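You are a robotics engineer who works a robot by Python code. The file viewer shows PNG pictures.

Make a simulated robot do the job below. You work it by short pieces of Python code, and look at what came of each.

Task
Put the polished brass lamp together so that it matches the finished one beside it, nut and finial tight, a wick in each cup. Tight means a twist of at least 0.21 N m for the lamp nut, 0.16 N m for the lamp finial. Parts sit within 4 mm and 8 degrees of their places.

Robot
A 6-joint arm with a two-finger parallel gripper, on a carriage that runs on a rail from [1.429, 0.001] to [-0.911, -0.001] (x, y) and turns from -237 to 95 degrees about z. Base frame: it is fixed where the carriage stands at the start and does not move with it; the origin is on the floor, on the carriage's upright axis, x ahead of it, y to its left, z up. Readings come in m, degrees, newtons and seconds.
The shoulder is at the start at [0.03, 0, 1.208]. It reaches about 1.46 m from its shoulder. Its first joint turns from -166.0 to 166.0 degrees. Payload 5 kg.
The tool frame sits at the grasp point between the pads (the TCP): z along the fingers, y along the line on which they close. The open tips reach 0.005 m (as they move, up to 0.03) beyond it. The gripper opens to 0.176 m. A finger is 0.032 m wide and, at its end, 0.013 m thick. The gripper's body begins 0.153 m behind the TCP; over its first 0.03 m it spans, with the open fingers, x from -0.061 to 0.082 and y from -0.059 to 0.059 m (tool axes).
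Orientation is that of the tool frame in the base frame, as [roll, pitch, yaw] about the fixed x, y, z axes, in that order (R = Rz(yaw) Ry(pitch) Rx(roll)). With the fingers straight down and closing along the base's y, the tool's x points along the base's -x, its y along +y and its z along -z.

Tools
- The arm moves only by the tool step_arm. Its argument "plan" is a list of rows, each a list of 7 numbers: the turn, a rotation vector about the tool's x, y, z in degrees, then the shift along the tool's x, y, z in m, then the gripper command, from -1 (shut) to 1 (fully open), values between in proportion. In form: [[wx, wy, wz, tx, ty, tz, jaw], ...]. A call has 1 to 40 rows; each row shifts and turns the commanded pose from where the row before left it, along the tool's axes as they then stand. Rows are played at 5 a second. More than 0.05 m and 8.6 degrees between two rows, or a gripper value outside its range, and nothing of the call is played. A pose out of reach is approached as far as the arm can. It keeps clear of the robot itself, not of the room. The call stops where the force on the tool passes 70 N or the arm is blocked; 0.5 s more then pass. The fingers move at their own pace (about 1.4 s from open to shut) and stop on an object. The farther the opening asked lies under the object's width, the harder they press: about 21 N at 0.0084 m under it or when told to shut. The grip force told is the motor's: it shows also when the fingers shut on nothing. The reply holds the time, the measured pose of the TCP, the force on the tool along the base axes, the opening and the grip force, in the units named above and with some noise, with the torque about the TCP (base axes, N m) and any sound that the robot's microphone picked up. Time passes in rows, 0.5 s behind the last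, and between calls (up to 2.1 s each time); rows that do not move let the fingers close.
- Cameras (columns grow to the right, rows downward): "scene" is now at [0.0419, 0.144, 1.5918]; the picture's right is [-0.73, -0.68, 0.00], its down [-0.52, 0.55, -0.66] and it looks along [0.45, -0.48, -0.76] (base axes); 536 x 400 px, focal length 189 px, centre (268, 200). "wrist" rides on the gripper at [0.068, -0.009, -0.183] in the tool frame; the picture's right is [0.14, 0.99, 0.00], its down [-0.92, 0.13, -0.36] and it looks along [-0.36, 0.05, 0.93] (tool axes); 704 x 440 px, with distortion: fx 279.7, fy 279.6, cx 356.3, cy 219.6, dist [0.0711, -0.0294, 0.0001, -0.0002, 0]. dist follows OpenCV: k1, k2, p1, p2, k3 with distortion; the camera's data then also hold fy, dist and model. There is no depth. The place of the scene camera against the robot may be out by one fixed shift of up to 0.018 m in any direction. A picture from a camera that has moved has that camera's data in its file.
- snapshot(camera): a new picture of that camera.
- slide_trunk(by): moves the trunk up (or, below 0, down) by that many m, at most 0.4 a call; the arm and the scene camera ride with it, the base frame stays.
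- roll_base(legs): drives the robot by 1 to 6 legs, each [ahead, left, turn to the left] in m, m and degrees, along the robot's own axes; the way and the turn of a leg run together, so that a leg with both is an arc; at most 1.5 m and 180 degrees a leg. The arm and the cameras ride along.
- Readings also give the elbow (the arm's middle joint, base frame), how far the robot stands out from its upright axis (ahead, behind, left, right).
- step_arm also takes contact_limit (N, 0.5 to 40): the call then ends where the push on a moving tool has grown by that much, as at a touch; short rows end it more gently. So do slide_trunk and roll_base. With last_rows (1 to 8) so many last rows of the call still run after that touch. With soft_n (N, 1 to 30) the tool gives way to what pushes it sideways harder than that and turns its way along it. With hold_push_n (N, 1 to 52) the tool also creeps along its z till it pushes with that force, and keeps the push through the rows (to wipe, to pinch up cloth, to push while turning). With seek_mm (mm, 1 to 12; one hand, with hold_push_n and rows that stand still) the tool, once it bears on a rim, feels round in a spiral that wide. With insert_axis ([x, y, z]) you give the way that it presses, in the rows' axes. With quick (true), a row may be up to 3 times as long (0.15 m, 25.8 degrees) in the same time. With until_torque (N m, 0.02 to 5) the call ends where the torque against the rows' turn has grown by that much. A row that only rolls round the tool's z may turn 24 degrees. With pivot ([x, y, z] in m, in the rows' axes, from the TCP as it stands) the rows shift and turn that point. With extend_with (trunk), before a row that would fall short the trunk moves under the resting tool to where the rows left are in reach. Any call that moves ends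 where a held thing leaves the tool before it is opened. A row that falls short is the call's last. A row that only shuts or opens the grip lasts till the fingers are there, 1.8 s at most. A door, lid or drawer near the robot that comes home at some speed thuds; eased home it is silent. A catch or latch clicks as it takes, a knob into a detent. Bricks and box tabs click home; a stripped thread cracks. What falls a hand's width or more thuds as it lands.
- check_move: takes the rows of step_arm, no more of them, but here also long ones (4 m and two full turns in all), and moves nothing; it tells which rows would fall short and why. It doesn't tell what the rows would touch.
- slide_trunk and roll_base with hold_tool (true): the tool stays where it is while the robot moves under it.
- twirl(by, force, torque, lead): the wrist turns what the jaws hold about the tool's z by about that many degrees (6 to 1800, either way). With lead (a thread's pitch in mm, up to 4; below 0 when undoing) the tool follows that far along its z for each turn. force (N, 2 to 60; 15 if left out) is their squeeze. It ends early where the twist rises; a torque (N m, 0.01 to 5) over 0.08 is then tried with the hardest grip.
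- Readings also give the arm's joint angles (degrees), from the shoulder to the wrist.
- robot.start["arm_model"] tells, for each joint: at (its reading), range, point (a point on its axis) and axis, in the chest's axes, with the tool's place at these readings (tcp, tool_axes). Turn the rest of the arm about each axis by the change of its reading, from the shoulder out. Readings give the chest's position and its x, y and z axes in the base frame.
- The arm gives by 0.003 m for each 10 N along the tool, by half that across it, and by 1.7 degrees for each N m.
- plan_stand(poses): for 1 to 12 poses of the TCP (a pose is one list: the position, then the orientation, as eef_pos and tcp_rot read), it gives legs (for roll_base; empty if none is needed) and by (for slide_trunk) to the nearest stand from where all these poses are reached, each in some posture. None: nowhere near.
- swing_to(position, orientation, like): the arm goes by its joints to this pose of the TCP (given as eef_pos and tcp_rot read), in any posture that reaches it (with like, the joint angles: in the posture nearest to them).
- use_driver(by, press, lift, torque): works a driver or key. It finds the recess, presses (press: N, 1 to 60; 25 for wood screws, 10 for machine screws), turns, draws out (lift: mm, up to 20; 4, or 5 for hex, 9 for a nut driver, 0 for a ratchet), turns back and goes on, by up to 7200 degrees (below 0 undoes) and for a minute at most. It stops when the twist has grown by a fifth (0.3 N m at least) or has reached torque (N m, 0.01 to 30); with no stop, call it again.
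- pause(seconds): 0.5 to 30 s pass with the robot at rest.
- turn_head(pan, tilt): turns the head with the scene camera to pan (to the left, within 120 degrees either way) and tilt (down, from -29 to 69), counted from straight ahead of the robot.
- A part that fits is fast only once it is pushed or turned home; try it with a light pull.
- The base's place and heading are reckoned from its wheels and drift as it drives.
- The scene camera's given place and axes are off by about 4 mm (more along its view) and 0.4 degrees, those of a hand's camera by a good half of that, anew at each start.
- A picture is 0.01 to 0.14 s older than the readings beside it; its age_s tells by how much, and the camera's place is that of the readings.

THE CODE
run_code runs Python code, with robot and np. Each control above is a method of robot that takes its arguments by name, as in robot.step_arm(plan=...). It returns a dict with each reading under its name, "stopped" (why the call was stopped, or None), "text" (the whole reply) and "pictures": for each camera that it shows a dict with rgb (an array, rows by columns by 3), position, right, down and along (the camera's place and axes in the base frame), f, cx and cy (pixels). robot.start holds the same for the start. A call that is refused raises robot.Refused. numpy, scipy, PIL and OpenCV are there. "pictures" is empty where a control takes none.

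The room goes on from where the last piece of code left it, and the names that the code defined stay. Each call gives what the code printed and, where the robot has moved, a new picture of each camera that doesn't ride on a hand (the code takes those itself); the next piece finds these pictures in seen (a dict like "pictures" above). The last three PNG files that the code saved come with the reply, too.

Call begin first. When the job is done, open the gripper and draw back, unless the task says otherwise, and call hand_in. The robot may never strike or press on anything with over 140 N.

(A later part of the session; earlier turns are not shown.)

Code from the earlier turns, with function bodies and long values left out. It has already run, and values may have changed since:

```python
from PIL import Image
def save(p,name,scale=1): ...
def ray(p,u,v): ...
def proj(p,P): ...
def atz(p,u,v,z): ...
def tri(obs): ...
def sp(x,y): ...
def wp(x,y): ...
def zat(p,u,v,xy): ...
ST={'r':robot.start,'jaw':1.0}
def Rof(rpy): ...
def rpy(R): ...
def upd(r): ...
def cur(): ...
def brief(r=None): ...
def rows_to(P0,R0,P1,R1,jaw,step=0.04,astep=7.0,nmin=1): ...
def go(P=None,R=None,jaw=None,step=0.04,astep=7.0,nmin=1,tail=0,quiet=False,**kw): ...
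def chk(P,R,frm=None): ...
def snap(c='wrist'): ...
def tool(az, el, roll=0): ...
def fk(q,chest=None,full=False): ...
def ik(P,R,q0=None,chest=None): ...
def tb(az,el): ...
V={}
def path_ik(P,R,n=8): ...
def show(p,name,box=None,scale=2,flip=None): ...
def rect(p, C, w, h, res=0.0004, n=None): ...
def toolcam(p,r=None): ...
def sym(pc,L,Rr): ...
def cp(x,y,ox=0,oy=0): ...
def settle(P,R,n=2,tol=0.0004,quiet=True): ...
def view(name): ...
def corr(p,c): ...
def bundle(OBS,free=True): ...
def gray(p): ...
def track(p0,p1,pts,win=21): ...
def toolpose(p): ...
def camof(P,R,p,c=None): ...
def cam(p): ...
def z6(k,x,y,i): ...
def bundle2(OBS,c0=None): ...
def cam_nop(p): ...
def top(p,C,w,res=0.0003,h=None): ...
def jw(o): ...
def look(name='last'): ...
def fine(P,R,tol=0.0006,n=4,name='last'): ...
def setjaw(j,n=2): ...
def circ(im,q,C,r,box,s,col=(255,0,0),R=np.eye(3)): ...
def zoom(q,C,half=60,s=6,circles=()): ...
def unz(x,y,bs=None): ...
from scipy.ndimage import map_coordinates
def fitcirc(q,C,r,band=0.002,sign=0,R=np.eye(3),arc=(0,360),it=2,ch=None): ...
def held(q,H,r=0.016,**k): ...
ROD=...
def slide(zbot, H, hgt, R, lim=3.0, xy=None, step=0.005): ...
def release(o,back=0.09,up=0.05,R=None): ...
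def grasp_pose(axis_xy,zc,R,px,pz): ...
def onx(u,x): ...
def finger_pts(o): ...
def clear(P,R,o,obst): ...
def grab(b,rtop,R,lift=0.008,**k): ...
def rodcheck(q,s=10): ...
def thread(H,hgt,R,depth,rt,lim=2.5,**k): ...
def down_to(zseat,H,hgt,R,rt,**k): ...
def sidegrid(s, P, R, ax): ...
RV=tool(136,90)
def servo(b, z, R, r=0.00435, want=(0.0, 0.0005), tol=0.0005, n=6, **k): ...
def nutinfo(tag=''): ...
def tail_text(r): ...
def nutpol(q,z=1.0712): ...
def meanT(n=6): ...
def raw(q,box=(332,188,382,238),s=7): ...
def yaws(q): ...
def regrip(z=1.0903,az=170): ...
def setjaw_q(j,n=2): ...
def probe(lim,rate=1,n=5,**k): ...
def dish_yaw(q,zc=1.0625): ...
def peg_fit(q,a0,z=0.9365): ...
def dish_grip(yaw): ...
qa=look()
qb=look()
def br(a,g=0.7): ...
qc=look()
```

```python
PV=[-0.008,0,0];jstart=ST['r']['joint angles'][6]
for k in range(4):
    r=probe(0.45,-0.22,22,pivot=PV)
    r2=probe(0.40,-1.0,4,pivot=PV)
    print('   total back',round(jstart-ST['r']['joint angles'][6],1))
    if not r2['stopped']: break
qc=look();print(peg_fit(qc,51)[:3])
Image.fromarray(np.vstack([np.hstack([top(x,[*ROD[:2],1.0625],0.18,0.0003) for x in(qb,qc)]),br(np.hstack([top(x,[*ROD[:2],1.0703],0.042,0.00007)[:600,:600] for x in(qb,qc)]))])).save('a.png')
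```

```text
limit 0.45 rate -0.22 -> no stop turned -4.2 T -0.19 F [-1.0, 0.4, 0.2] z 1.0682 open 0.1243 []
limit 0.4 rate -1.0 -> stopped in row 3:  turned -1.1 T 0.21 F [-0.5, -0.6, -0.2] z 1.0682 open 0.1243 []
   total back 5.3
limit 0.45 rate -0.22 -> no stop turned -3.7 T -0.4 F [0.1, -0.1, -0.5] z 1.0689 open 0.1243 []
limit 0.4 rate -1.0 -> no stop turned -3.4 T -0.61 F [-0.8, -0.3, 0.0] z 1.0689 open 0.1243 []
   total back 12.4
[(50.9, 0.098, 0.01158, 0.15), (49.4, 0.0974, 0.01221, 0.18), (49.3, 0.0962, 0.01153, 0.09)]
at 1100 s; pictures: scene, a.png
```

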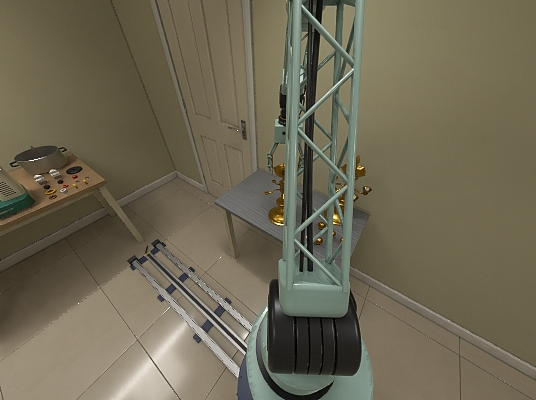

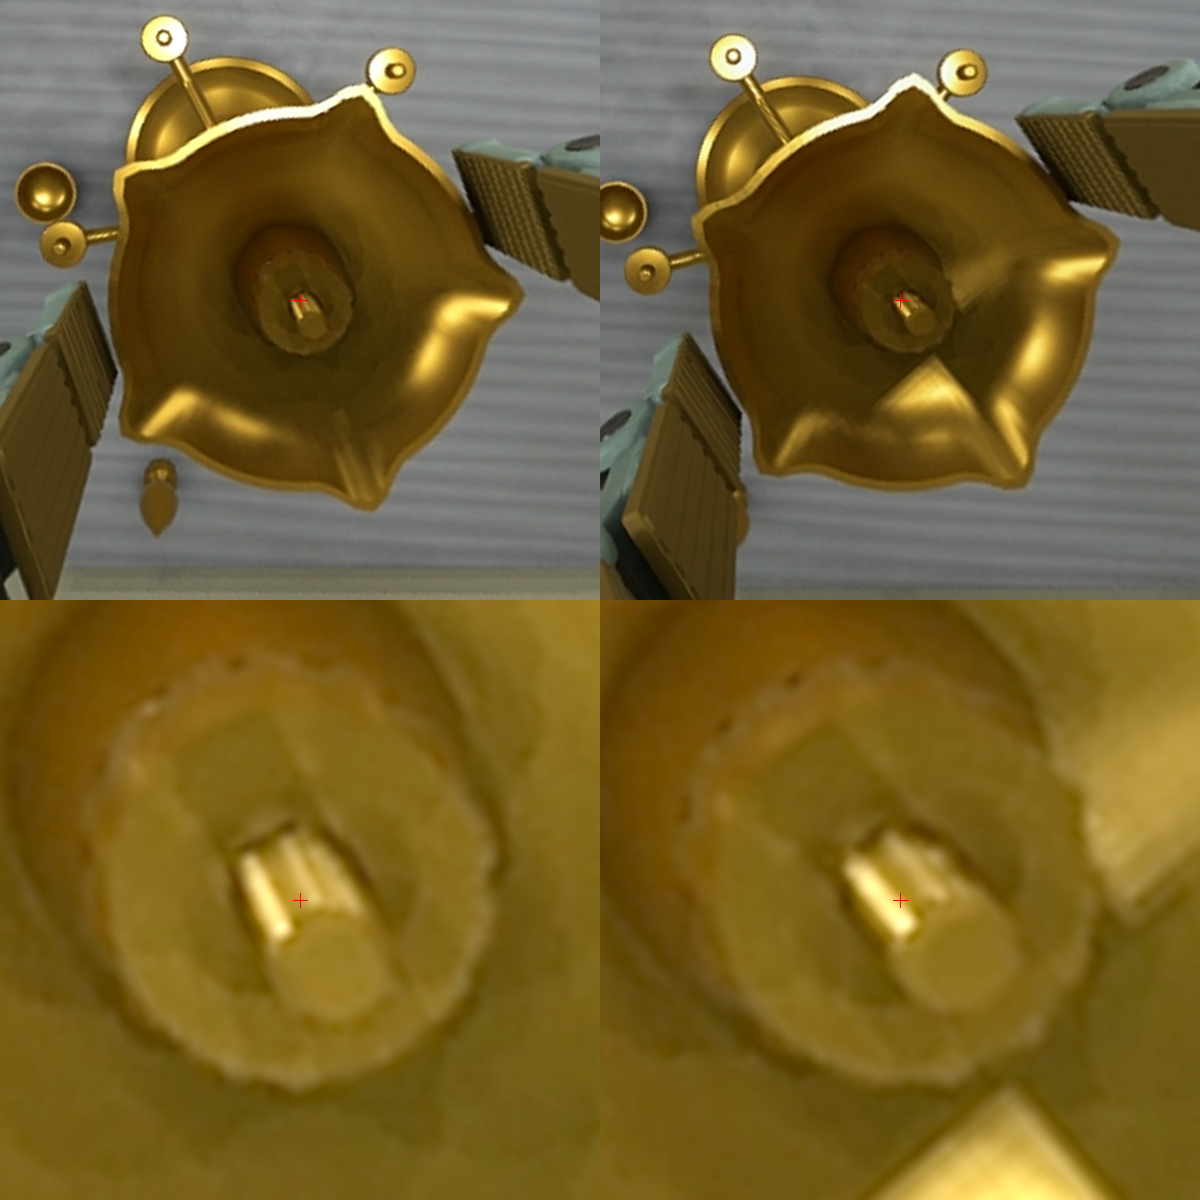

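```python
print(upd(robot.pause(seconds=0.5))['wrist_torque'])
setjaw(jw(0.142),2);P,_=cur()
go(P+[0,0,0.05],step=0.005,contact_limit=3.5,quiet=True);print(ST['r']['stopped'])
go([ROD[0]+0.02,ROD[1]-0.02,1.17],RV,jaw=1,quiet=True,tail=3);q=look('after_fix');print(peg_fit(q,50))
print(fitcirc(q,ROD,0.0029,band=0.0016),fitcirc(q,[*ROD[:2],1.0703],0.014))
im=top(q,[*ROD[:2],1.0625],0.18,0.00025)
go([ROD[0],ROD[1],1.125],tool(181,90),jaw=jw(0.04),quiet=True,tail=2);q=look()
ims=[]
for lim in(0.21,0.235):
    regrip(1.0908,181);a=raw(look(),(332,180,382,230))
    r=probe(lim,1,6)
    ims.append(np.vstack([a,raw(look(),(332,180,382,230))]))
setjaw_q(jw(0.04))
Image.fromarray(np.hstack([im[:700],np.hstack(ims)])).save('a.png')
```

```text
[-0.01, 0.03, -0.16]
pos [0.5256, -0.5833, 1.0689] rot [-179.9, -0.3, 124.0] F [-0.1, 0.6, 0.2] T [0.05, 0.01, -0.02] open 0.1415 grip 0.0 J [56.3, 31.5, 0.0, 109.5, 0.0, 39.3, 0.6] stop None 
None
[(50.7, 0.0956, 0.01238, 0.27), (50.5, 0.0958, 0.0124, 0.13), (50.0, 0.0969, 0.01186, 0.18), (50.1, 0.0972, 0.01144, 0.14), (50.1, 0.0965, 0.01146, 0.11)]
(array([ 0.5297, -0.5898,  1.0852]), 0.00291, 0.08) (array([ 0.53  , -0.5901,  1.0703]), 0.01372, 0.08)
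fine err mm [-0.  -0.6 -0.2] deg 0.2 tries 1
limit 0.21 rate 1 -> no stop turned 5.4 T 0.09 F [1.7, -1.5, 2.5] z 1.091 open 0.0281 []
fine err mm [-0.5  0.5 -0.6] deg 0.59 tries 4
limit 0.235 rate 1 -> no stop turned 6.0 T 0.11 F [-1.2, -0.8, -0.4] z 1.0899 open 0.0283 []
at 1128 s; pictures: scene, a.png
```

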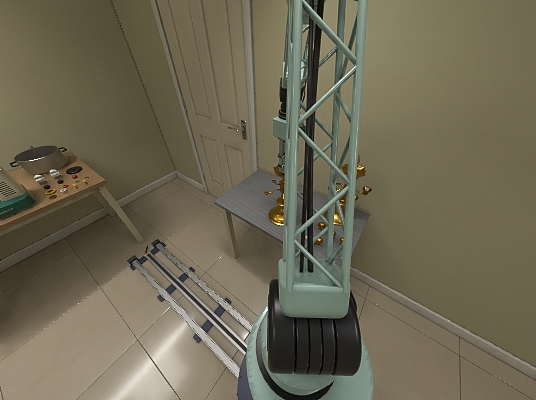

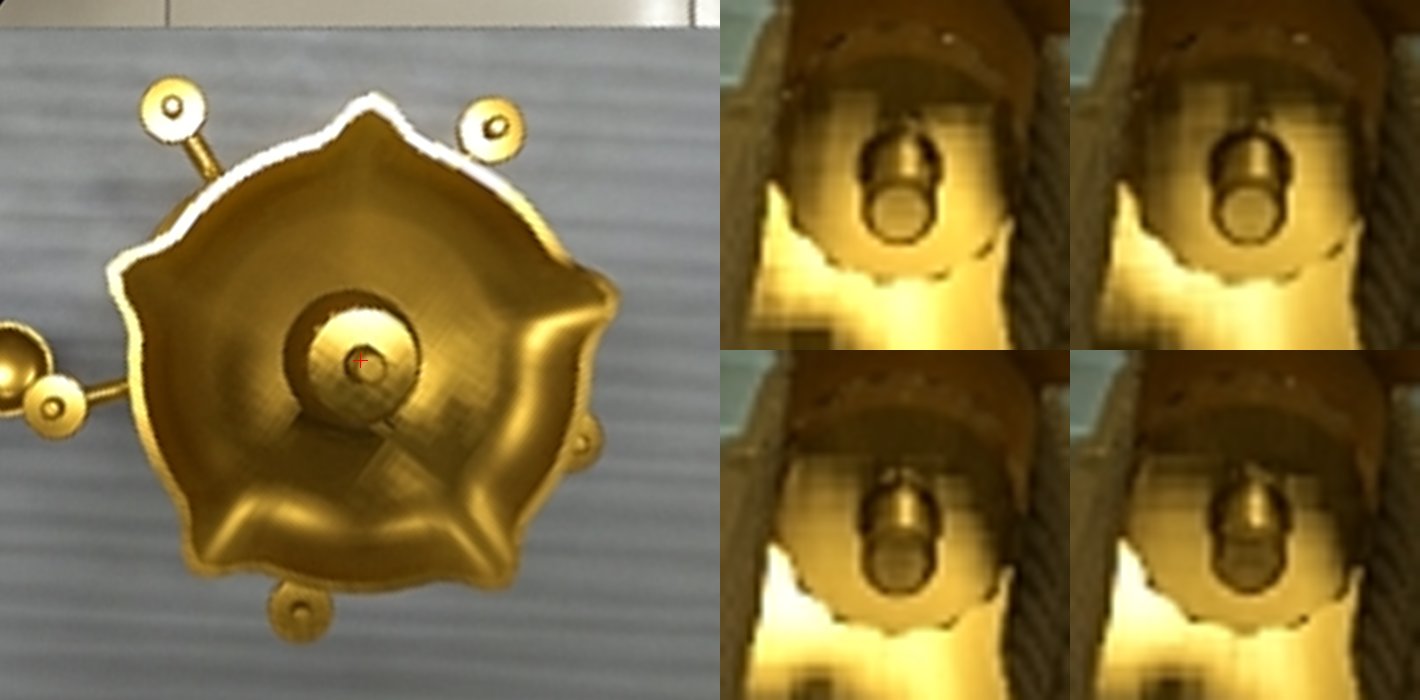

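```python
res=[]
for az,lim in((177,0.22),(170,0.22),(186,0.22),(173,0.22)):
    regrip(1.0905,az);print(az,ST['r']['mean force'],end=' ')
    r=probe(lim,1,3);res.append(bool(r['stopped']))
setjaw_q(jw(0.04));print(res)
```

```text
fine err mm [ 0.7 -0.1 -0. ] deg 0.14 tries 4
177 [1.19, -0.68, 0.97] limit 0.22 rate 1 -> no stop turned 2.7 T 0.14 F [0.7, 0.1, -0.3] z 1.0894 open 0.0284 []
fine err mm [ 0.5 -0.5  0.5] deg 0.26 tries 4
170 [-0.33, -1.75, -0.29] limit 0.22 rate 1 -> no stop turned 3.1 T 0.16 F [-0.9, -4.4, 0.4] z 1.0901 open 0.0289 []
fine err mm [ 0.5  0.4 -0.5] deg 0.27 tries 1
186 [-0.11, -1.28, 0.26] limit 0.22 rate 1 -> no stop turned 2.5 T 0.17 F [1.4, -3.4, 0.2] z 1.0899 open 0.029 []
fine err mm [0.2 0.2 0.5] deg 0.38 tries 1
173 [-0.12, -1.59, 0.07] limit 0.22 rate 1 -> no stop turned 2.8 T 0.18 F [1.1, -3.5, 2.1] z 1.0902 open 0.0287 []
[False, False, False, False]
at 1156 s; pictures: scene
```

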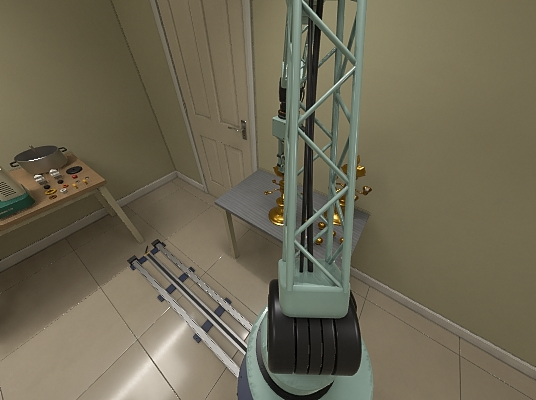

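```python
ims=[]
for az,lim in((181,0.15),(181,0.18),(181,0.20),(181,0.22)):
    regrip(1.0908,az);qa=snap();a=raw(qa,(332,180,382,230),7)
    r=probe(lim,1,5);ims.append(np.vstack([a,raw(snap(),(332,180,382,230),7)]))
setjaw_q(jw(0.04))
Image.fromarray(br(np.hstack(ims),0.8)).save('a.png')
```

```text
fine err mm [-0.   1.2  0.1] deg 0.5 tries 4
limit 0.15 rate 1 -> no stop turned 4.5 T 0.14 F [-0.1, -1.3, 0.1] z 1.0914 open 0.0287 []
fine err mm [ 0.2  0.2 -0.9] deg 0.34 tries 1
limit 0.18 rate 1 -> no stop turned 4.6 T 0.07 F [0.2, 0.1, -0.2] z 1.0903 open 0.0288 []
fine err mm [-0.4 -0.5  0.8] deg 0.08 tries 4
limit 0.2 rate 1 -> no stop turned 4.3 T 0.09 F [-0.4, 1.8, -0.3] z 1.0914 open 0.0287 []
fine err mm [0.2 0.4 0.7] deg 0.18 tries 1
limit 0.22 rate 1 -> no stop turned 4.2 T 0.08 F [1.2, -3.0, 1.2] z 1.091 open 0.0286 []
at 1186 s; pictures: scene, a.png
```

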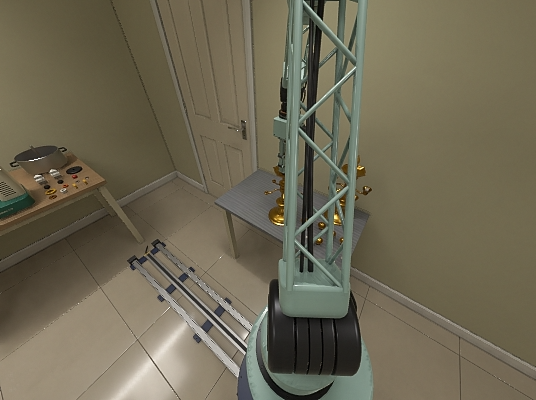

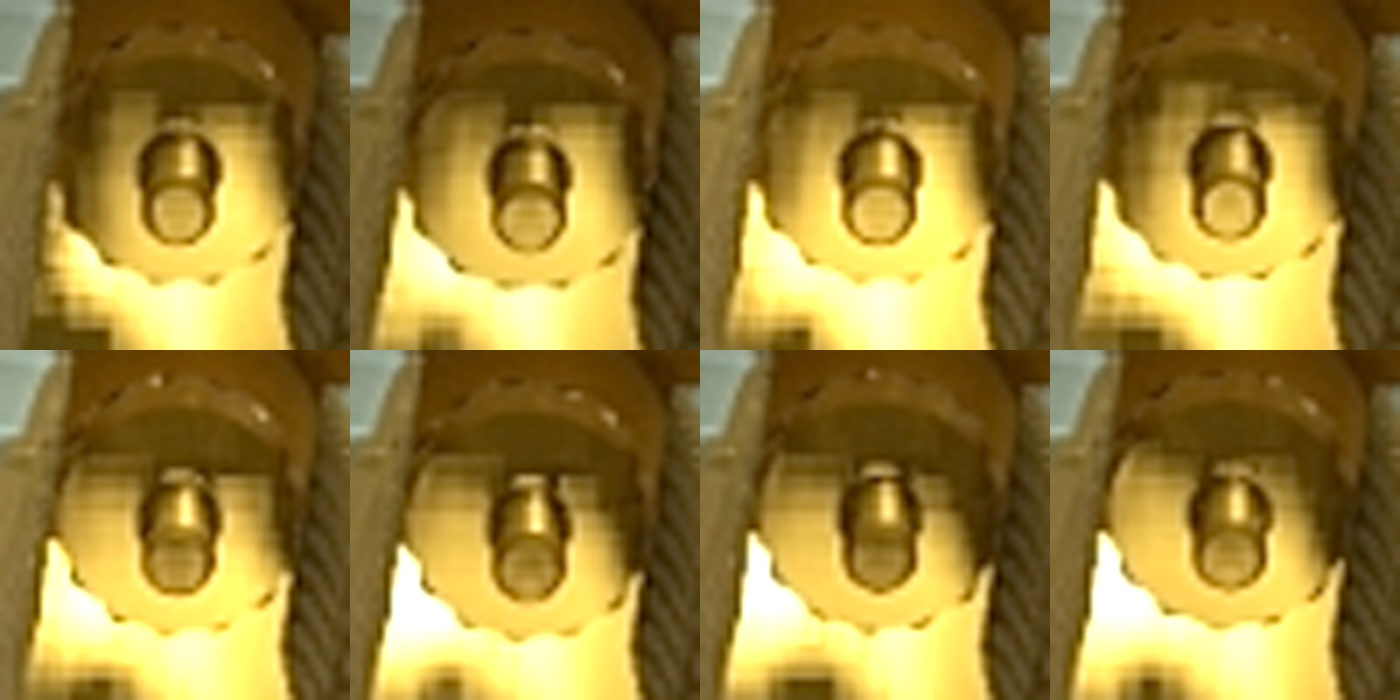

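```python
P,_=cur();go(P+[0,0,0.03],step=0.005,contact_limit=3.5,quiet=True)
go([ROD[0]+0.02,ROD[1]-0.02,1.17],RV,jaw=1,quiet=True,tail=3);q=look('y1')
def spouts(q,zc=1.0625):
    im=top(q,[*ROD[:2],zc],0.16,0.0002).astype(float)
    m=(((im[...,0]-im[...,2])/(im.sum(2)+20)>0.08)|(im.min(2)>200)).astype(float)
    t=np.radians(np.arange(0,360,0.5));rs=np.arange(0.059,0.067,0.0004)/0.0002
    prof=map_coordinates(m,[400-rs[None,:]*np.sin(t)[:,None],400+rs[None,:]*np.cos(t)[:,None]],order=1).mean(1).reshape(5,144)
    med=np.sort(prof,0)[1];a=np.radians(np.arange(144)*2.5);w=np.clip(med-0.3,0,1)
    return round(float(np.degrees(np.arctan2((w*np.sin(a)).sum(),(w*np.cos(a)).sum()))/5%72),1)
for k in('after_dishc','after_nutc','after_nut2c','after_fixc','y1c'): print(k,spouts(V[k]))
print(peg_fit(q,48.5))
Image.fromarray(top(q,[*ROD[:2],1.0625],0.18,0.00025)).save('a.png')
```

```text
after_dishc 17.4
after_nutc 6.6
after_nut2c 4.4
after_fixc 15.4
y1c 13.8
[(50.6, 0.0962, 0.01216, 0.11), (50.1, 0.0972, 0.01234, 0.1), (49.1, 0.0977, 0.01178, 0.18), (49.1, 0.0969, 0.0115, 0.11), (49.8, 0.096, 0.01148, 0.18)]
at 1190 s; pictures: scene, a.png
```

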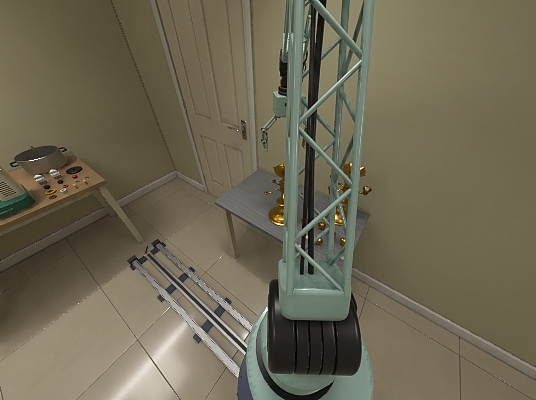

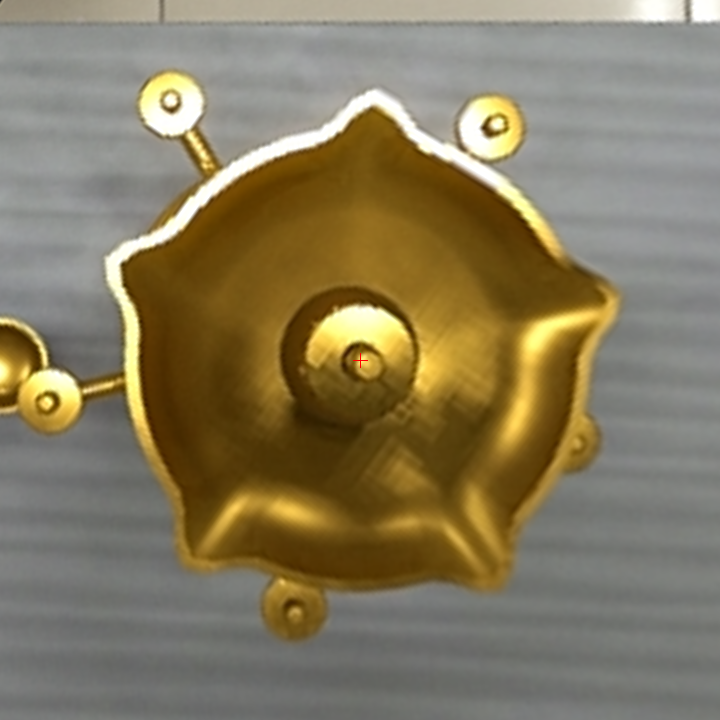

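```python
def az_now(): P,R=cur();return float(np.degrees(np.arctan2(R[1,0],R[0,0]))%360)
go([ROD[0],ROD[1],1.125],tool(171,90),jaw=jw(0.04),quiet=True,tail=2);q=look()
regrip(1.0908,171);ims=[raw(snap(),(332,180,382,230),7)]
for lim in(0.16,0.19,0.21,0.23):
    print('az',round(az_now(),1),'base',meanT(4)[2],end=' ')
    r=probe(lim,1,10);ims.append(raw(snap(),(332,180,382,230),7))
    if not r['stopped']: break
    setjaw_q(jw(0.036));setjaw_q(-1,3)
Image.fromarray(br(np.hstack(ims),0.6)).save('a.png')
```

```text
fine err mm [ 0.3 -0.5 -0.6] deg 0.17 tries 1
az 170.9 base 0.008 limit 0.16 rate 1 -> stopped in row 3:  turned 0.7 T -0.07 F [-0.7, 0.6, 0.5] z 1.0902 open 0.0287 []
az 170.2 base -0.002 limit 0.19 rate 1 -> stopped in row 3:  turned 0.5 T -0.06 F [-0.1, -1.1, 0.0] z 1.0901 open 0.0287 []
az 169.7 base -0.015 limit 0.21 rate 1 -> stopped in row 3:  turned 0.5 T -0.06 F [0.1, 0.0, -0.9] z 1.0901 open 0.0287 []
az 169.1 base -0.022 limit 0.23 rate 1 -> no stop turned 9.4 T 0.16 F [0.1, 0.2, 0.0] z 1.09 open 0.0286 []
at 1220 s; pictures: scene, a.png
```

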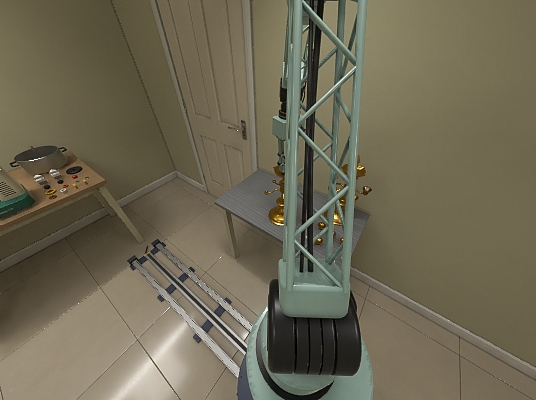

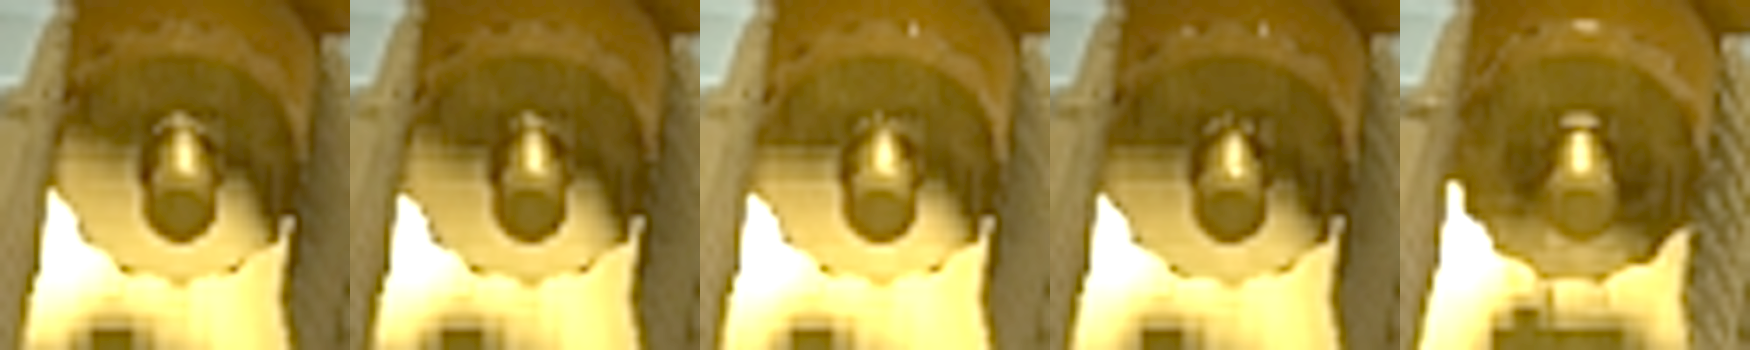

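```python
setjaw_q(jw(0.04));P,_=cur();go(P+[0,0,0.03],step=0.005,contact_limit=3.5,quiet=True)
def overhead(name):
    go([ROD[0]+0.02,ROD[1]-0.02,1.175],RV,jaw=1,quiet=True,tail=3);q=look(name)
    y=spouts(q);a=peg_fit(q,ST.get('sp',50));ST['sp']=float(np.median([x[0] for x in a]));print('dish',y,'spider',ST['sp'],a);return q,y
q,y=overhead('y2')
Rd=dish_grip(y);jstart=ST['r']['joint angles'][6]
while jstart-ST['r']['joint angles'][6]<29.0-y-0.5:
    left=29.0-y-(jstart-ST['r']['joint angles'][6])
    r=probe(0.45,-0.2,int(min(25,max(4,left/0.2))),pivot=PV);upd(robot.pause(seconds=1.5))
    if r['stopped']: break
print('back',jstart-ST['r']['joint angles'][6],meanT(2))
setjaw_q(jw(0.142));P,_=cur();go(P+[0,0,0.05],step=0.005,contact_limit=3.5,quiet=True)
q,y=overhead('y3')
Image.fromarray(top(q,[*ROD[:2],1.0625],0.18,0.00025)).save('a.png')
```

```text
dish 13.1 spider 49.4 [(50.2, 0.096, 0.01232, 0.21), (49.4, 0.0968, 0.01236, 0.09), (48.3, 0.0972, 0.01208, 0.19), (48.8, 0.0966, 0.01134, 0.13), (49.5, 0.0958, 0.01135, 0.09)]
fine err mm [ 0.2  0.1 -0.2] deg 0.47 tries 2
None
fine err mm [ 0.3 -0.  -0.4] deg 0.14 tries 2
pos [0.5266, -0.5818, 1.0685] rot [-179.9, 0.0, 121.2] F [-0.9, 0.0, 0.4] T [0.0, 0.02, -0.01] open 0.1244 grip 20.3 J [56.2, 31.4, 0.0, 109.5, -0.2, 39.1, 3.6] stop None 
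limit 0.45 rate -0.2 -> no stop turned -4.1 T -0.42 F [1.0, -1.6, -0.2] z 1.069 open 0.1244 []
limit 0.45 rate -0.2 -> no stop turned -4.4 T -0.4 F [0.0, 0.9, -0.3] z 1.069 open 0.1244 []
limit 0.45 rate -0.2 -> no stop turned -4.5 T -0.38 F [0.6, 0.7, 0.9] z 1.0695 open 0.1244 []
limit 0.45 rate -0.2 -> no stop turned -0.2 T -0.17 F [1.5, -2.8, 0.0] z 1.0695 open 0.1244 []
back 15.5 [ 0.005  0.005 -0.03 ]
dish 28.5 spider 51.6 [(48.9, 0.0927, 0.01053, 1.22), (49.9, 0.0951, 0.01382, 1.25), (54.6, 0.0978, 0.01146, 0.21), (52.3, 0.0956, 0.00781, 0.77), (51.6, 0.0966, 0.00661, 0.23)]
at 1271 s; pictures: scene, a.png
```

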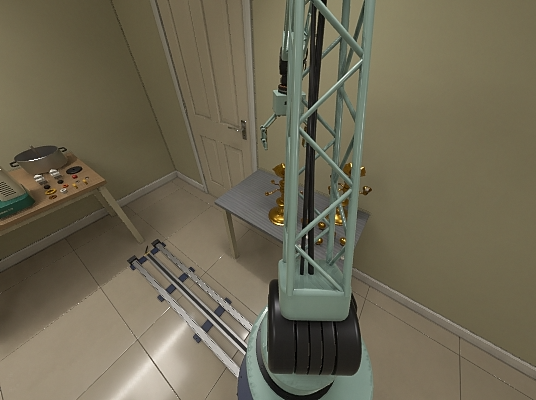

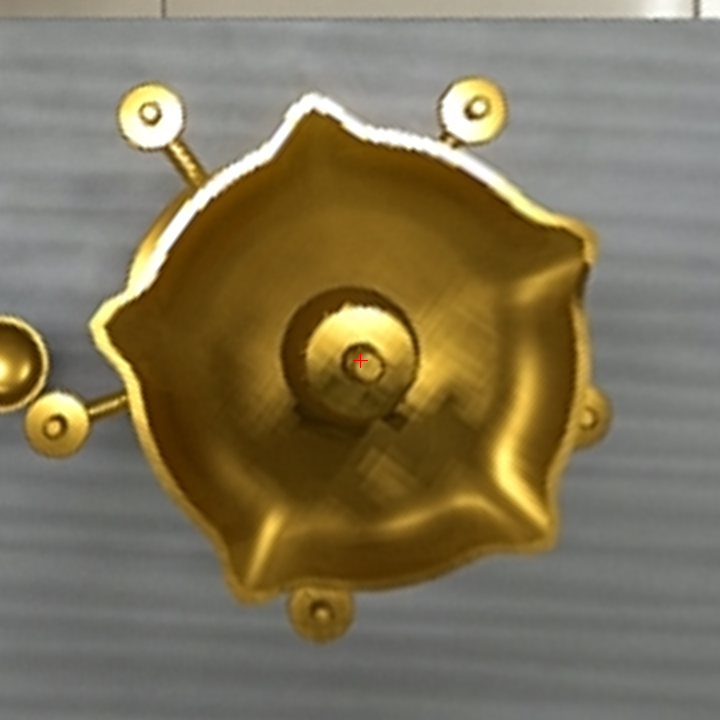

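```python
ST['sp']=55.2
go([ROD[0],ROD[1],1.125],tool(185,90),jaw=jw(0.04),quiet=True,tail=2);q=look()
regrip(1.0908,185);ims=[raw(snap(),(332,180,382,230),6)]
for lim in(0.10,0.14,0.18,0.21):
    print('az',round(az_now(),1),'base',meanT(3)[2],end=' ')
    r=probe(lim,1,10);ims.append(raw(snap(),(332,180,382,230),6))
    if not r['stopped']: break
    setjaw_q(jw(0.036));setjaw_q(-1,3)
Image.fromarray(br(np.hstack(ims),0.7)).save('a.png')
```

```text
fine err mm [ 0.5 -0.1  0.8] deg 0.18 tries 4
az 185.0 base -0.023 limit 0.1 rate 1 -> stopped in row 2:  turned 0.2 T 0.02 F [0.1, 0.1, -0.1] z 1.0917 open 0.0285 []
az 184.9 base -0.007 limit 0.14 rate 1 -> stopped in row 3:  turned 0.7 T -0.09 F [0.1, -0.2, 0.6] z 1.0917 open 0.0282 []
az 184.2 base -0.03 limit 0.18 rate 1 -> stopped in row 3:  turned 1.3 T -0.08 F [-0.1, -0.1, 0.2] z 1.0916 open 0.0287 []
az 182.8 base -0.02 limit 0.21 rate 1 -> stopped in row 4:  turned 1.2 T -0.09 F [-1.1, 0.1, 0.2] z 1.0915 open 0.0287 []
at 1301 s; pictures: scene, a.png
```

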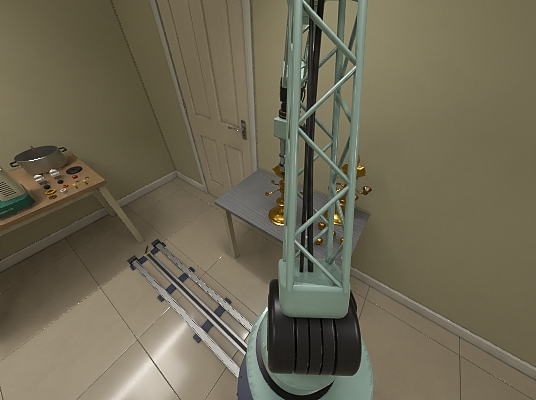

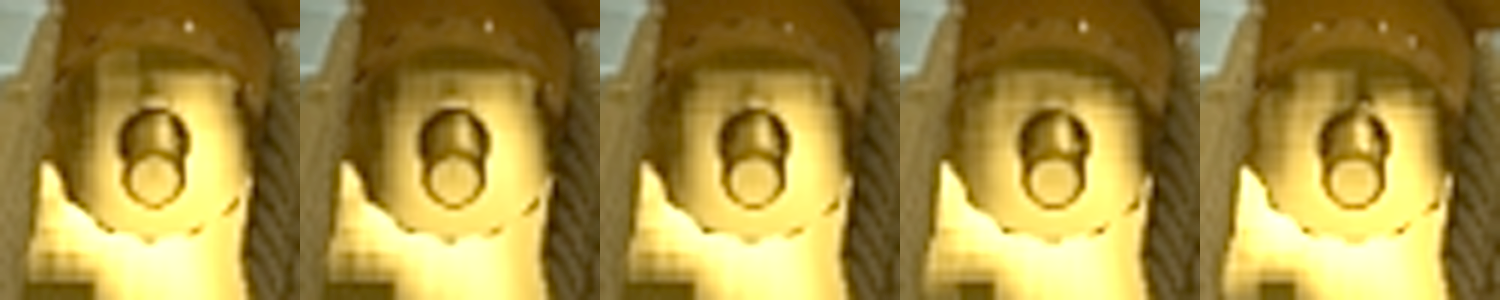

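```python
for lim in(0.225,0.24):
    setjaw_q(jw(0.036));setjaw_q(-1,3)
    print('az',round(az_now(),1),'base',meanT(3)[2],end=' ')
    r=probe(lim,1,6)
    if not r['stopped']: break
setjaw_q(jw(0.04));P,_=cur();go(P+[0,0,0.03],step=0.005,contact_limit=3.5,quiet=True)
q,y=overhead('y4')
Rd=dish_grip(y);jstart=ST['r']['joint angles'][6]
while True:
    left=y-18.2-(ST['r']['joint angles'][6]-jstart)
    if left<0.6: break
    r=probe(0.42,0.17,int(min(25,max(4,left/0.17))),pivot=PV);upd(robot.pause(seconds=1.5))
    if r['stopped']: break
print('turned',ST['r']['joint angles'][6]-jstart,meanT(2))
setjaw_q(jw(0.142));P,_=cur();go(P+[0,0,0.05],step=0.005,contact_limit=3.5,quiet=True)
ST['sp']=51.5;q,y=overhead('y5')
Image.fromarray(top(q,[*ROD[:2],1.0625],0.18,0.00025)).save('a.png')
```

```text
az 181.5 base -0.027 limit 0.225 rate 1 -> stopped in row 3:  turned 1.9 T -0.04 F [0.3, -0.3, -0.3] z 1.0914 open 0.0285 []
az 179.7 base 0.047 limit 0.24 rate 1 -> no stop turned 6.0 T 0.12 F [1.8, -2.7, 0.4] z 1.0907 open 0.0288 []
dish 27.6 spider 54.8 [(55.2, 0.0969, 0.01232, 0.11), (54.4, 0.097, 0.0122, 0.11), (54.2, 0.0965, 0.01164, 0.17), (54.8, 0.0967, 0.01135, 0.11), (55.1, 0.0973, 0.01107, 0.13)]
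fine err mm [1.5 0.  0.1] deg 0.47 tries 2
None
fine err mm [ 0.1 -0.1  0.6] deg 0.6 tries 4
pos [0.5243, -0.5845, 1.0681] rot [-179.6, 0.2, 136.0] F [-0.4, 0.0, 2.6] T [-0.08, -0.01, -0.03] open 0.1243 grip 20.7 J [56.3, 31.2, 0.0, 110.0, -0.6, 38.4, -11.0] stop None 
limit 0.42 rate 0.17 -> stopped in row 10: turned 1.3 T -0.08 F [-0.2, -0.5, -0.2] z 1.0681 open 0.1243 []
turned 1.1999999999999993 [-0.005  0.005  0.02 ]
dish 26.6 spider 54.2 [(55.0, 0.0956, 0.01234, 0.2), (54.6, 0.0966, 0.0123, 0.09), (53.9, 0.0974, 0.01166, 0.2), (53.9, 0.0972, 0.01136, 0.11), (54.2, 0.0957, 0.01172, 0.18)]
at 1340 s; pictures: scene, a.png
```

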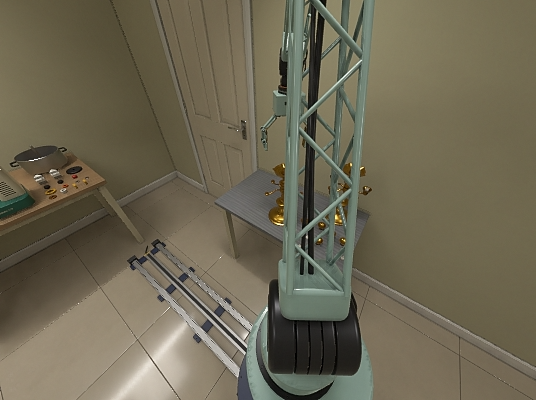

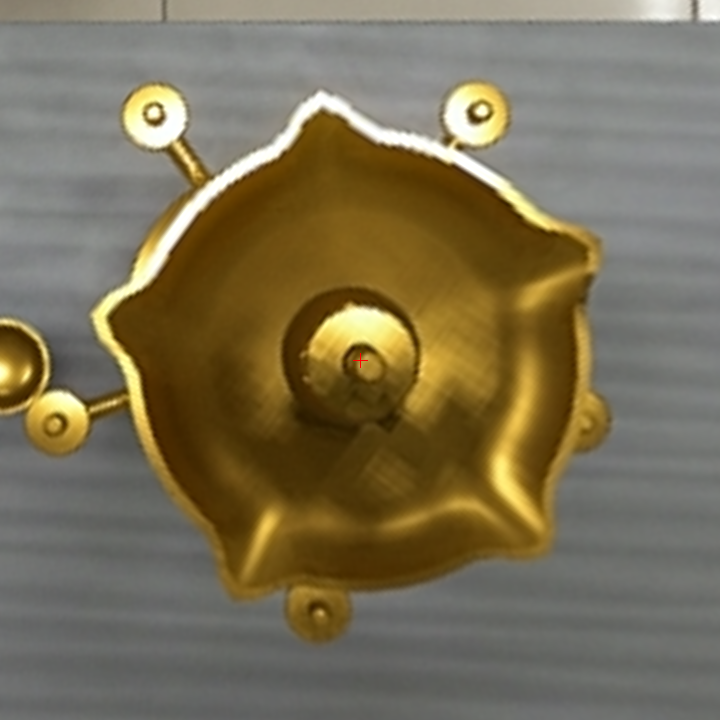

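```python
Rd=dish_grip(y);jstart=ST['r']['joint angles'][6]
for k in range(12):
    left=y-18.0-(ST['r']['joint angles'][6]-jstart)
    if left<0.5: break
    r=probe(0.48,0.11,int(min(30,max(5,left/0.11))),pivot=PV);upd(robot.pause(seconds=1.0))
print('turned',ST['r']['joint angles'][6]-jstart,meanT(2))
setjaw_q(jw(0.142));P,_=cur();go(P+[0,0,0.05],step=0.005,contact_limit=3.5,quiet=True)
ST['sp']=51.5;q,y=overhead('y6')
print(fitcirc(q,ROD,0.0029,band=0.0016),fitcirc(q,[*ROD[:2],1.0703],0.014))
Image.fromarray(top(q,[*ROD[:2],1.0625],0.18,0.00025)).save('a.png')
```

```text
fine err mm [-0.8 -0.3  0.5] deg 0.26 tries 1
None
fine err mm [ 0.3 -0.  -1.1] deg 0.25 tries 0
pos [0.5249, -0.5828, 1.0678] rot [179.9, 0.4, 134.4] F [0.0, 0.1, -0.7] T [-0.02, 0.01, -0.03] open 0.1245 grip 20.7 J [56.5, 31.3, 0.0, 109.9, 0.2, 38.4, -10.3] stop None 
limit 0.48 rate 0.11 -> no stop turned 2.6 T 0.18 F [-0.7, -3.9, 3.1] z 1.0678 open 0.1245 []
limit 0.48 rate 0.11 -> no stop turned 3.2 T 0.2 F [-0.4, 0.8, 3.2] z 1.0682 open 0.1245 []
limit 0.48 rate 0.11 -> no stop turned 1.9 T 0.22 F [-1.1, 0.4, 3.1] z 1.0682 open 0.1245 []
turned 8.5 [-0.03  0.01  0.08]
dish 18.0 spider 51.1 [(51.7, 0.097, 0.01227, 0.13), (50.6, 0.097, 0.01246, 0.11), (51.1, 0.0974, 0.01011, 0.28), (51.1, 0.096, 0.01141, 0.11), (51.8, 0.096, 0.01166, 0.16)]
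(array([ 0.5301, -0.5884,  1.0852]), 0.0028, 0.07) (array([ 0.5303, -0.5886,  1.0703]), 0.01358, 0.19)
at 1376 s; pictures: scene, a.png
```

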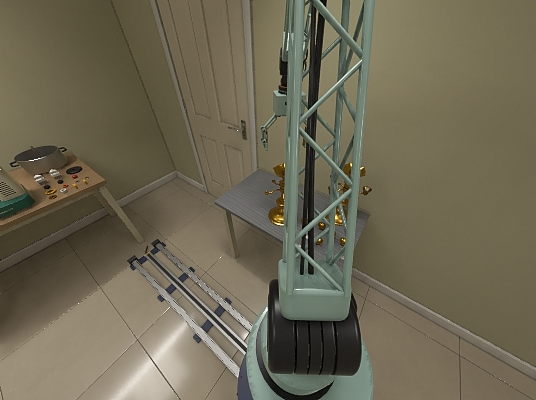

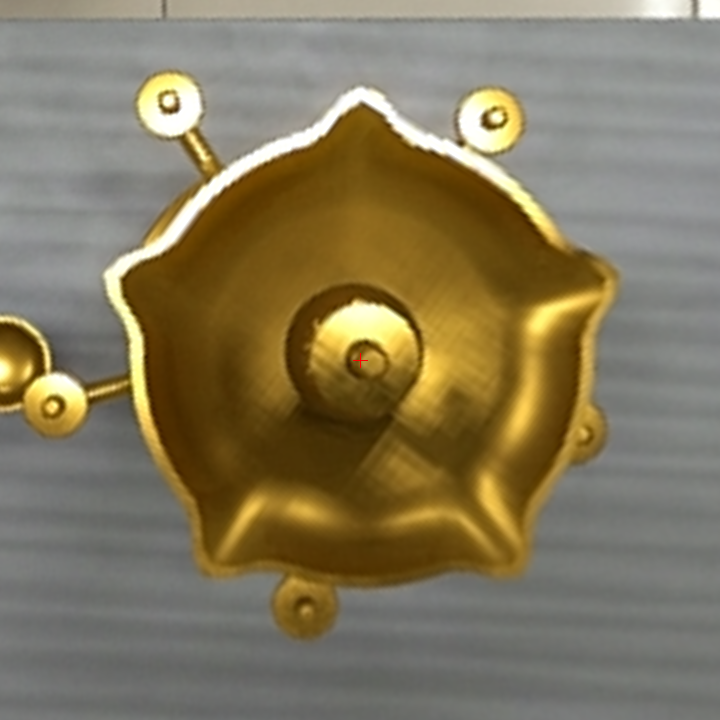

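```python
go([ROD[0],ROD[1],1.125],tool(169.5,90),jaw=jw(0.04),quiet=True,tail=2);q=look()
regrip(1.0908,169.5);ims=[raw(snap(),(332,180,382,230),6)]
for lim,rate in((0.18,-1),(0.21,-1),(0.21,1),(0.225,1)):
    print('az',round(az_now(),1),'base',meanT(3)[2],end=' ')
    r=probe(lim,rate,6);ims.append(raw(snap(),(332,180,382,230),6))
    if not r['stopped']: break
    setjaw_q(jw(0.036));setjaw_q(-1,3)
Image.fromarray(br(np.hstack(ims),0.6)).save('a.png')
```

```text
fine err mm [ 0.1 -0.2  0.3] deg 0.29 tries 3
az 169.6 base -0.007 limit 0.18 rate -1 -> no stop turned -6.2 T -0.11 F [-0.1, -1.6, 0.0] z 1.0914 open 0.0289 []
at 1390 s; pictures: scene, a.png
```

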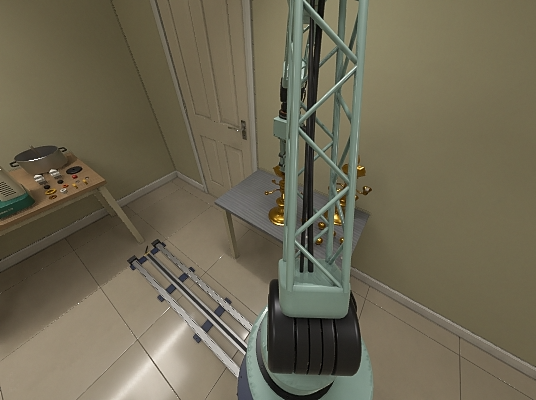

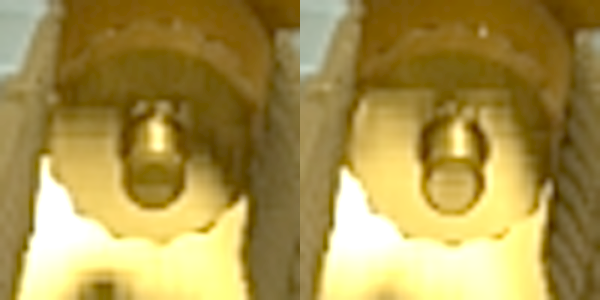

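```python
setjaw_q(jw(0.04));P,_=cur();go(P+[0,0,0.03],step=0.005,contact_limit=3.5,quiet=True)
q,y=overhead('y7')
Rd=dish_grip(y);jstart=ST['r']['joint angles'][6]
for k in range(12):
    left=27.5-y-(jstart-ST['r']['joint angles'][6])
    if left<0.5: break
    r=probe(0.48,-0.13,int(min(30,max(5,left/0.13))),pivot=PV);upd(robot.pause(seconds=1.0))
setjaw_q(jw(0.142));P,_=cur();go(P+[0,0,0.05],step=0.005,contact_limit=3.5,quiet=True)
ST['sp']=54.5;q,y=overhead('y8')
go([ROD[0],ROD[1],1.125],tool(185,90),jaw=jw(0.04),quiet=True,tail=2);q=look()
regrip(1.0908,185);ims=[raw(snap(),(332,180,382,230),6)]
for lim in(0.12,0.15,0.18,0.20,0.22):
    print('az',round(az_now(),1),'base',meanT(3)[2],end=' ')
    r=probe(lim,0.7,12);ims.append(raw(snap(),(332,180,382,230),6))
    if not r['stopped']: break
    setjaw_q(jw(0.036));setjaw_q(-1,3)
print(az_now())
Image.fromarray(br(np.hstack(ims),0.7)).save('a.png')
```

```text
dish 18.4 spider 51.2 [(51.8, 0.0959, 0.01227, 0.12), (51.4, 0.0969, 0.01226, 0.17), (50.6, 0.0973, 0.0118, 0.19), (50.8, 0.0969, 0.01139, 0.1), (51.2, 0.096, 0.01165, 0.11)]
fine err mm [ 0.1 -0.4  1.2] deg 0.34 tries 2
None
fine err mm [ 0.2 -0.3  0.9] deg 0.24 tries 1
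pos [0.5257, -0.5831, 1.0707] rot [179.8, 0.1, 126.5] F [1.3, 0.9, 0.4] T [-0.01, 0.02, 0.02] open 0.1243 grip 21.0 J [56.4, 31.3, 0.0, 109.7, 0.3, 38.9, -2.3] stop None 
limit 0.48 rate -0.13 -> no stop turned -3.3 T -0.19 F [-0.1, -0.4, 0.3] z 1.0681 open 0.1243 []
limit 0.48 rate -0.13 -> no stop turned -3.5 T -0.25 F [1.3, 0.3, -0.9] z 1.0681 open 0.1243 []
limit 0.48 rate -0.13 -> no stop turned -1.2 T -0.3 F [0.3, -1.0, -0.1] z 1.0703 open 0.1243 []
dish 27.3 spider 54.5 [(55.3, 0.0971, 0.01224, 0.2), (54.4, 0.0974, 0.01233, 0.11), (54.1, 0.0972, 0.01131, 0.17), (54.5, 0.0965, 0.01139, 0.09), (55.1, 0.0965, 0.01151, 0.1)]
fine err mm [ 0.6 -0.3  0.2] deg 0.49 tries 4
az 184.8 base -0.02 limit 0.12 rate 0.7 -> stopped in row 3:  turned 0.3 T 0.03 F [0.7, 1.5, -0.1] z 1.0914 open 0.0282 []
az 184.6 base -0.027 limit 0.15 rate 0.7 -> stopped in row 3:  turned 0.6 T -0.08 F [-0.3, 0.0, 0.6] z 1.0914 open 0.0289 []
az 183.8 base 0.003 limit 0.18 rate 0.7 -> stopped in row 3:  turned 0.7 T -0.03 F [-0.2, 0.3, -0.2] z 1.0914 open 0.0289 []
az 183.1 base -0.023 limit 0.2 rate 0.7 -> stopped in row 3:  turned 0.9 T -0.05 F [0.2, -0.2, -0.4] z 1.0913 open 0.0286 []
az 182.0 base -0.007 limit 0.22 rate 0.7 -> stopped in row 3:  turned 0.8 T -0.04 F [-0.1, -0.3, 0.7] z 1.0913 open 0.0289 []
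181.39999999999998
at 1465 s; pictures: scene, a.png
```

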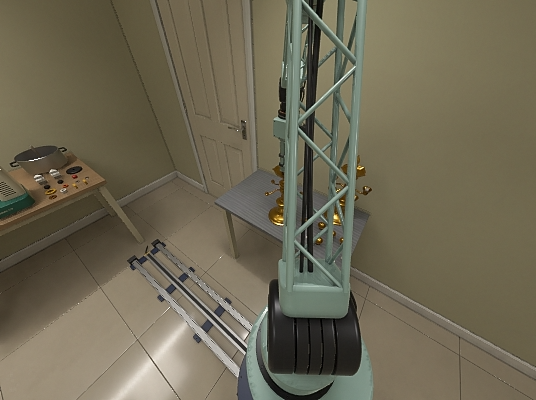

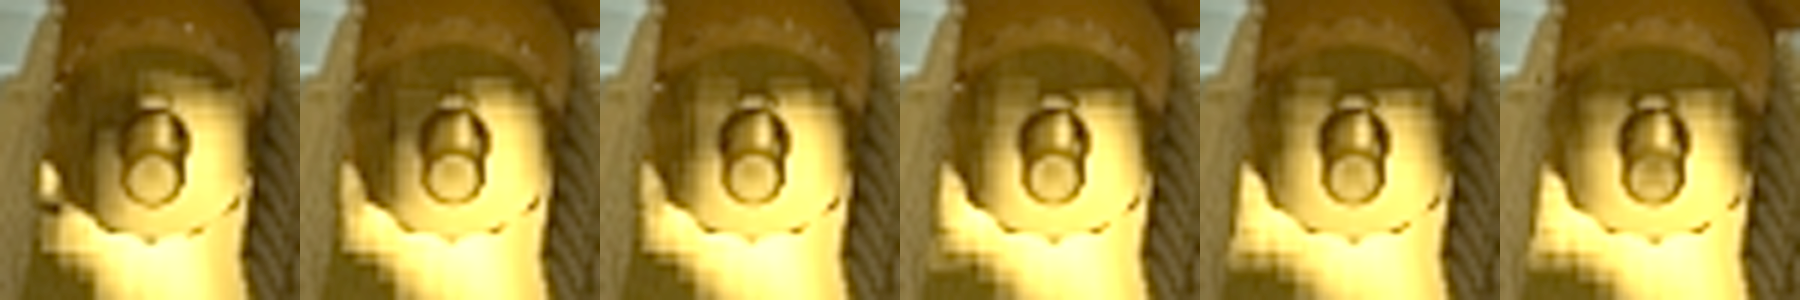

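```python
import inspect
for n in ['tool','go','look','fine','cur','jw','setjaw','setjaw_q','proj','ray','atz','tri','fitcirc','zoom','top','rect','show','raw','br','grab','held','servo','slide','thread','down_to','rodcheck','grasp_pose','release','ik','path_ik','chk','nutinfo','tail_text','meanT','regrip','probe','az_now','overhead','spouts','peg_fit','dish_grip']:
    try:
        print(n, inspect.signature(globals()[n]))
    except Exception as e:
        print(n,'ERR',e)
print(ST.keys() if isinstance(ST,dict) else ST)
print(cur())
print(az_now())
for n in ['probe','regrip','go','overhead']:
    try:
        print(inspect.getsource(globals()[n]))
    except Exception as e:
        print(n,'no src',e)
```

```text
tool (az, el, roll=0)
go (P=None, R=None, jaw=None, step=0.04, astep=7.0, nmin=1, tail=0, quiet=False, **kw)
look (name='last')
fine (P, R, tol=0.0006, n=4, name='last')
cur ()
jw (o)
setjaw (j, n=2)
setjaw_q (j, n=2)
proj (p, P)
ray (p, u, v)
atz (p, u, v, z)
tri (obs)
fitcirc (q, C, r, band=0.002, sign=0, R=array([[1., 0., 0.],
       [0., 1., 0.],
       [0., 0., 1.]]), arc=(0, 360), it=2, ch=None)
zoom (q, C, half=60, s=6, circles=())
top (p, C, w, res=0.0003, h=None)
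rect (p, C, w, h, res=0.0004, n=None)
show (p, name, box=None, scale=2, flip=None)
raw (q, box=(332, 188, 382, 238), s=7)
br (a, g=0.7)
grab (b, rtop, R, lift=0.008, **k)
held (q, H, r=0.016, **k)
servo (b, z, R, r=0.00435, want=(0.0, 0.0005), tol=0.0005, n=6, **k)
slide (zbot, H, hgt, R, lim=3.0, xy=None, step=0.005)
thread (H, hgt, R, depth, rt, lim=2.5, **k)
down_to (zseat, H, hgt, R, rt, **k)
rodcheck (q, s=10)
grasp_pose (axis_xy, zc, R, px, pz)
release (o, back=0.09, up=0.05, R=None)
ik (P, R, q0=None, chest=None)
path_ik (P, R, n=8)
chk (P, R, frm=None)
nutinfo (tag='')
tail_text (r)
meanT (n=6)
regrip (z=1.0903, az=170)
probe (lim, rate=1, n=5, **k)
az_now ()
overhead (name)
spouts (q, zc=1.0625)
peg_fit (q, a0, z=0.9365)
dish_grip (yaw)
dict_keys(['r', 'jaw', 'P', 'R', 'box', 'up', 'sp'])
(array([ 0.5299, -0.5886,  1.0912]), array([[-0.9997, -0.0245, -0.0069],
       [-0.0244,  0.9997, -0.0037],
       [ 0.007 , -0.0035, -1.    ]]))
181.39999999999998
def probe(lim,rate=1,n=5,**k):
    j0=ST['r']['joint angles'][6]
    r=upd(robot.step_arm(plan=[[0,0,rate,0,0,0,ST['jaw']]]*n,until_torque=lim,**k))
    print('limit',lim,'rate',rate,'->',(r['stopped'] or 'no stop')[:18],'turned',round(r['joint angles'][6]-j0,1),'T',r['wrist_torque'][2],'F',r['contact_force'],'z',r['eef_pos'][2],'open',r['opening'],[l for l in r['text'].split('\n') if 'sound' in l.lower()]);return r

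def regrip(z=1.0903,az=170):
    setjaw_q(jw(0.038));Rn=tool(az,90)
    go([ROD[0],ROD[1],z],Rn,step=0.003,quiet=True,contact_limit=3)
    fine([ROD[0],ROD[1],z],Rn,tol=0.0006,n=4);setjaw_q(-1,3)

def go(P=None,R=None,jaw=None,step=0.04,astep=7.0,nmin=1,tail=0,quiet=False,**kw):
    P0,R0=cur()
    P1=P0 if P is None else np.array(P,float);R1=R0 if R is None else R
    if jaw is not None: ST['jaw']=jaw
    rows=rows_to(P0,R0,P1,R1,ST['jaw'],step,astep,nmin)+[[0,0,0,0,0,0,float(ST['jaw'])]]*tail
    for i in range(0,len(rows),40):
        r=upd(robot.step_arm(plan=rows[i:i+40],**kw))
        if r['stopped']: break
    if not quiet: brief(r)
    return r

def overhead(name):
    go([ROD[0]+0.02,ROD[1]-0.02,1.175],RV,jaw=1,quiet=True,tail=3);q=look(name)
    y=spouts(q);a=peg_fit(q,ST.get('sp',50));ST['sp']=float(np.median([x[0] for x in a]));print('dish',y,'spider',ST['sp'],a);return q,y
at 1465 s; pictures: none, as the robot has not moved
```

```python
print(meanT(3))
regrip(z=1.0908,az=182.5)
print(az_now(),meanT(3))
for i in range(3):
    r=probe(0.23,0.2,20)
    print(az_now(),meanT(2))
    if r['stopped']: break
q=look('n1')
Image.fromarray(br(raw(q,(300,160,410,270),7))).save('a.png')
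```

```text
[-0.013  0.    -0.023]
fine err mm [-0.8  0.6 -1.3] deg 0.12 tries 4
182.5 [-0.003 -0.01  -0.007]
limit 0.23 rate 0.2 -> no stop turned 3.3 T 0.14 F [-0.1, 0.1, -0.1] z 1.0907 open 0.0288 []
178.9 [0.025 0.02  0.075]
limit 0.23 rate 0.2 -> no stop turned 4.3 T 0.13 F [1.4, -0.9, 0.2] z 1.091 open 0.0288 []
174.5 [ 0.055 -0.025  0.1  ]
limit 0.23 rate 0.2 -> no stop turned 3.6 T 0.1 F [0.0, 0.4, -0.9] z 1.0914 open 0.0288 []
170.9 [-0.01   0.01   0.085]
at 1496 s; pictures: scene, a.png
```

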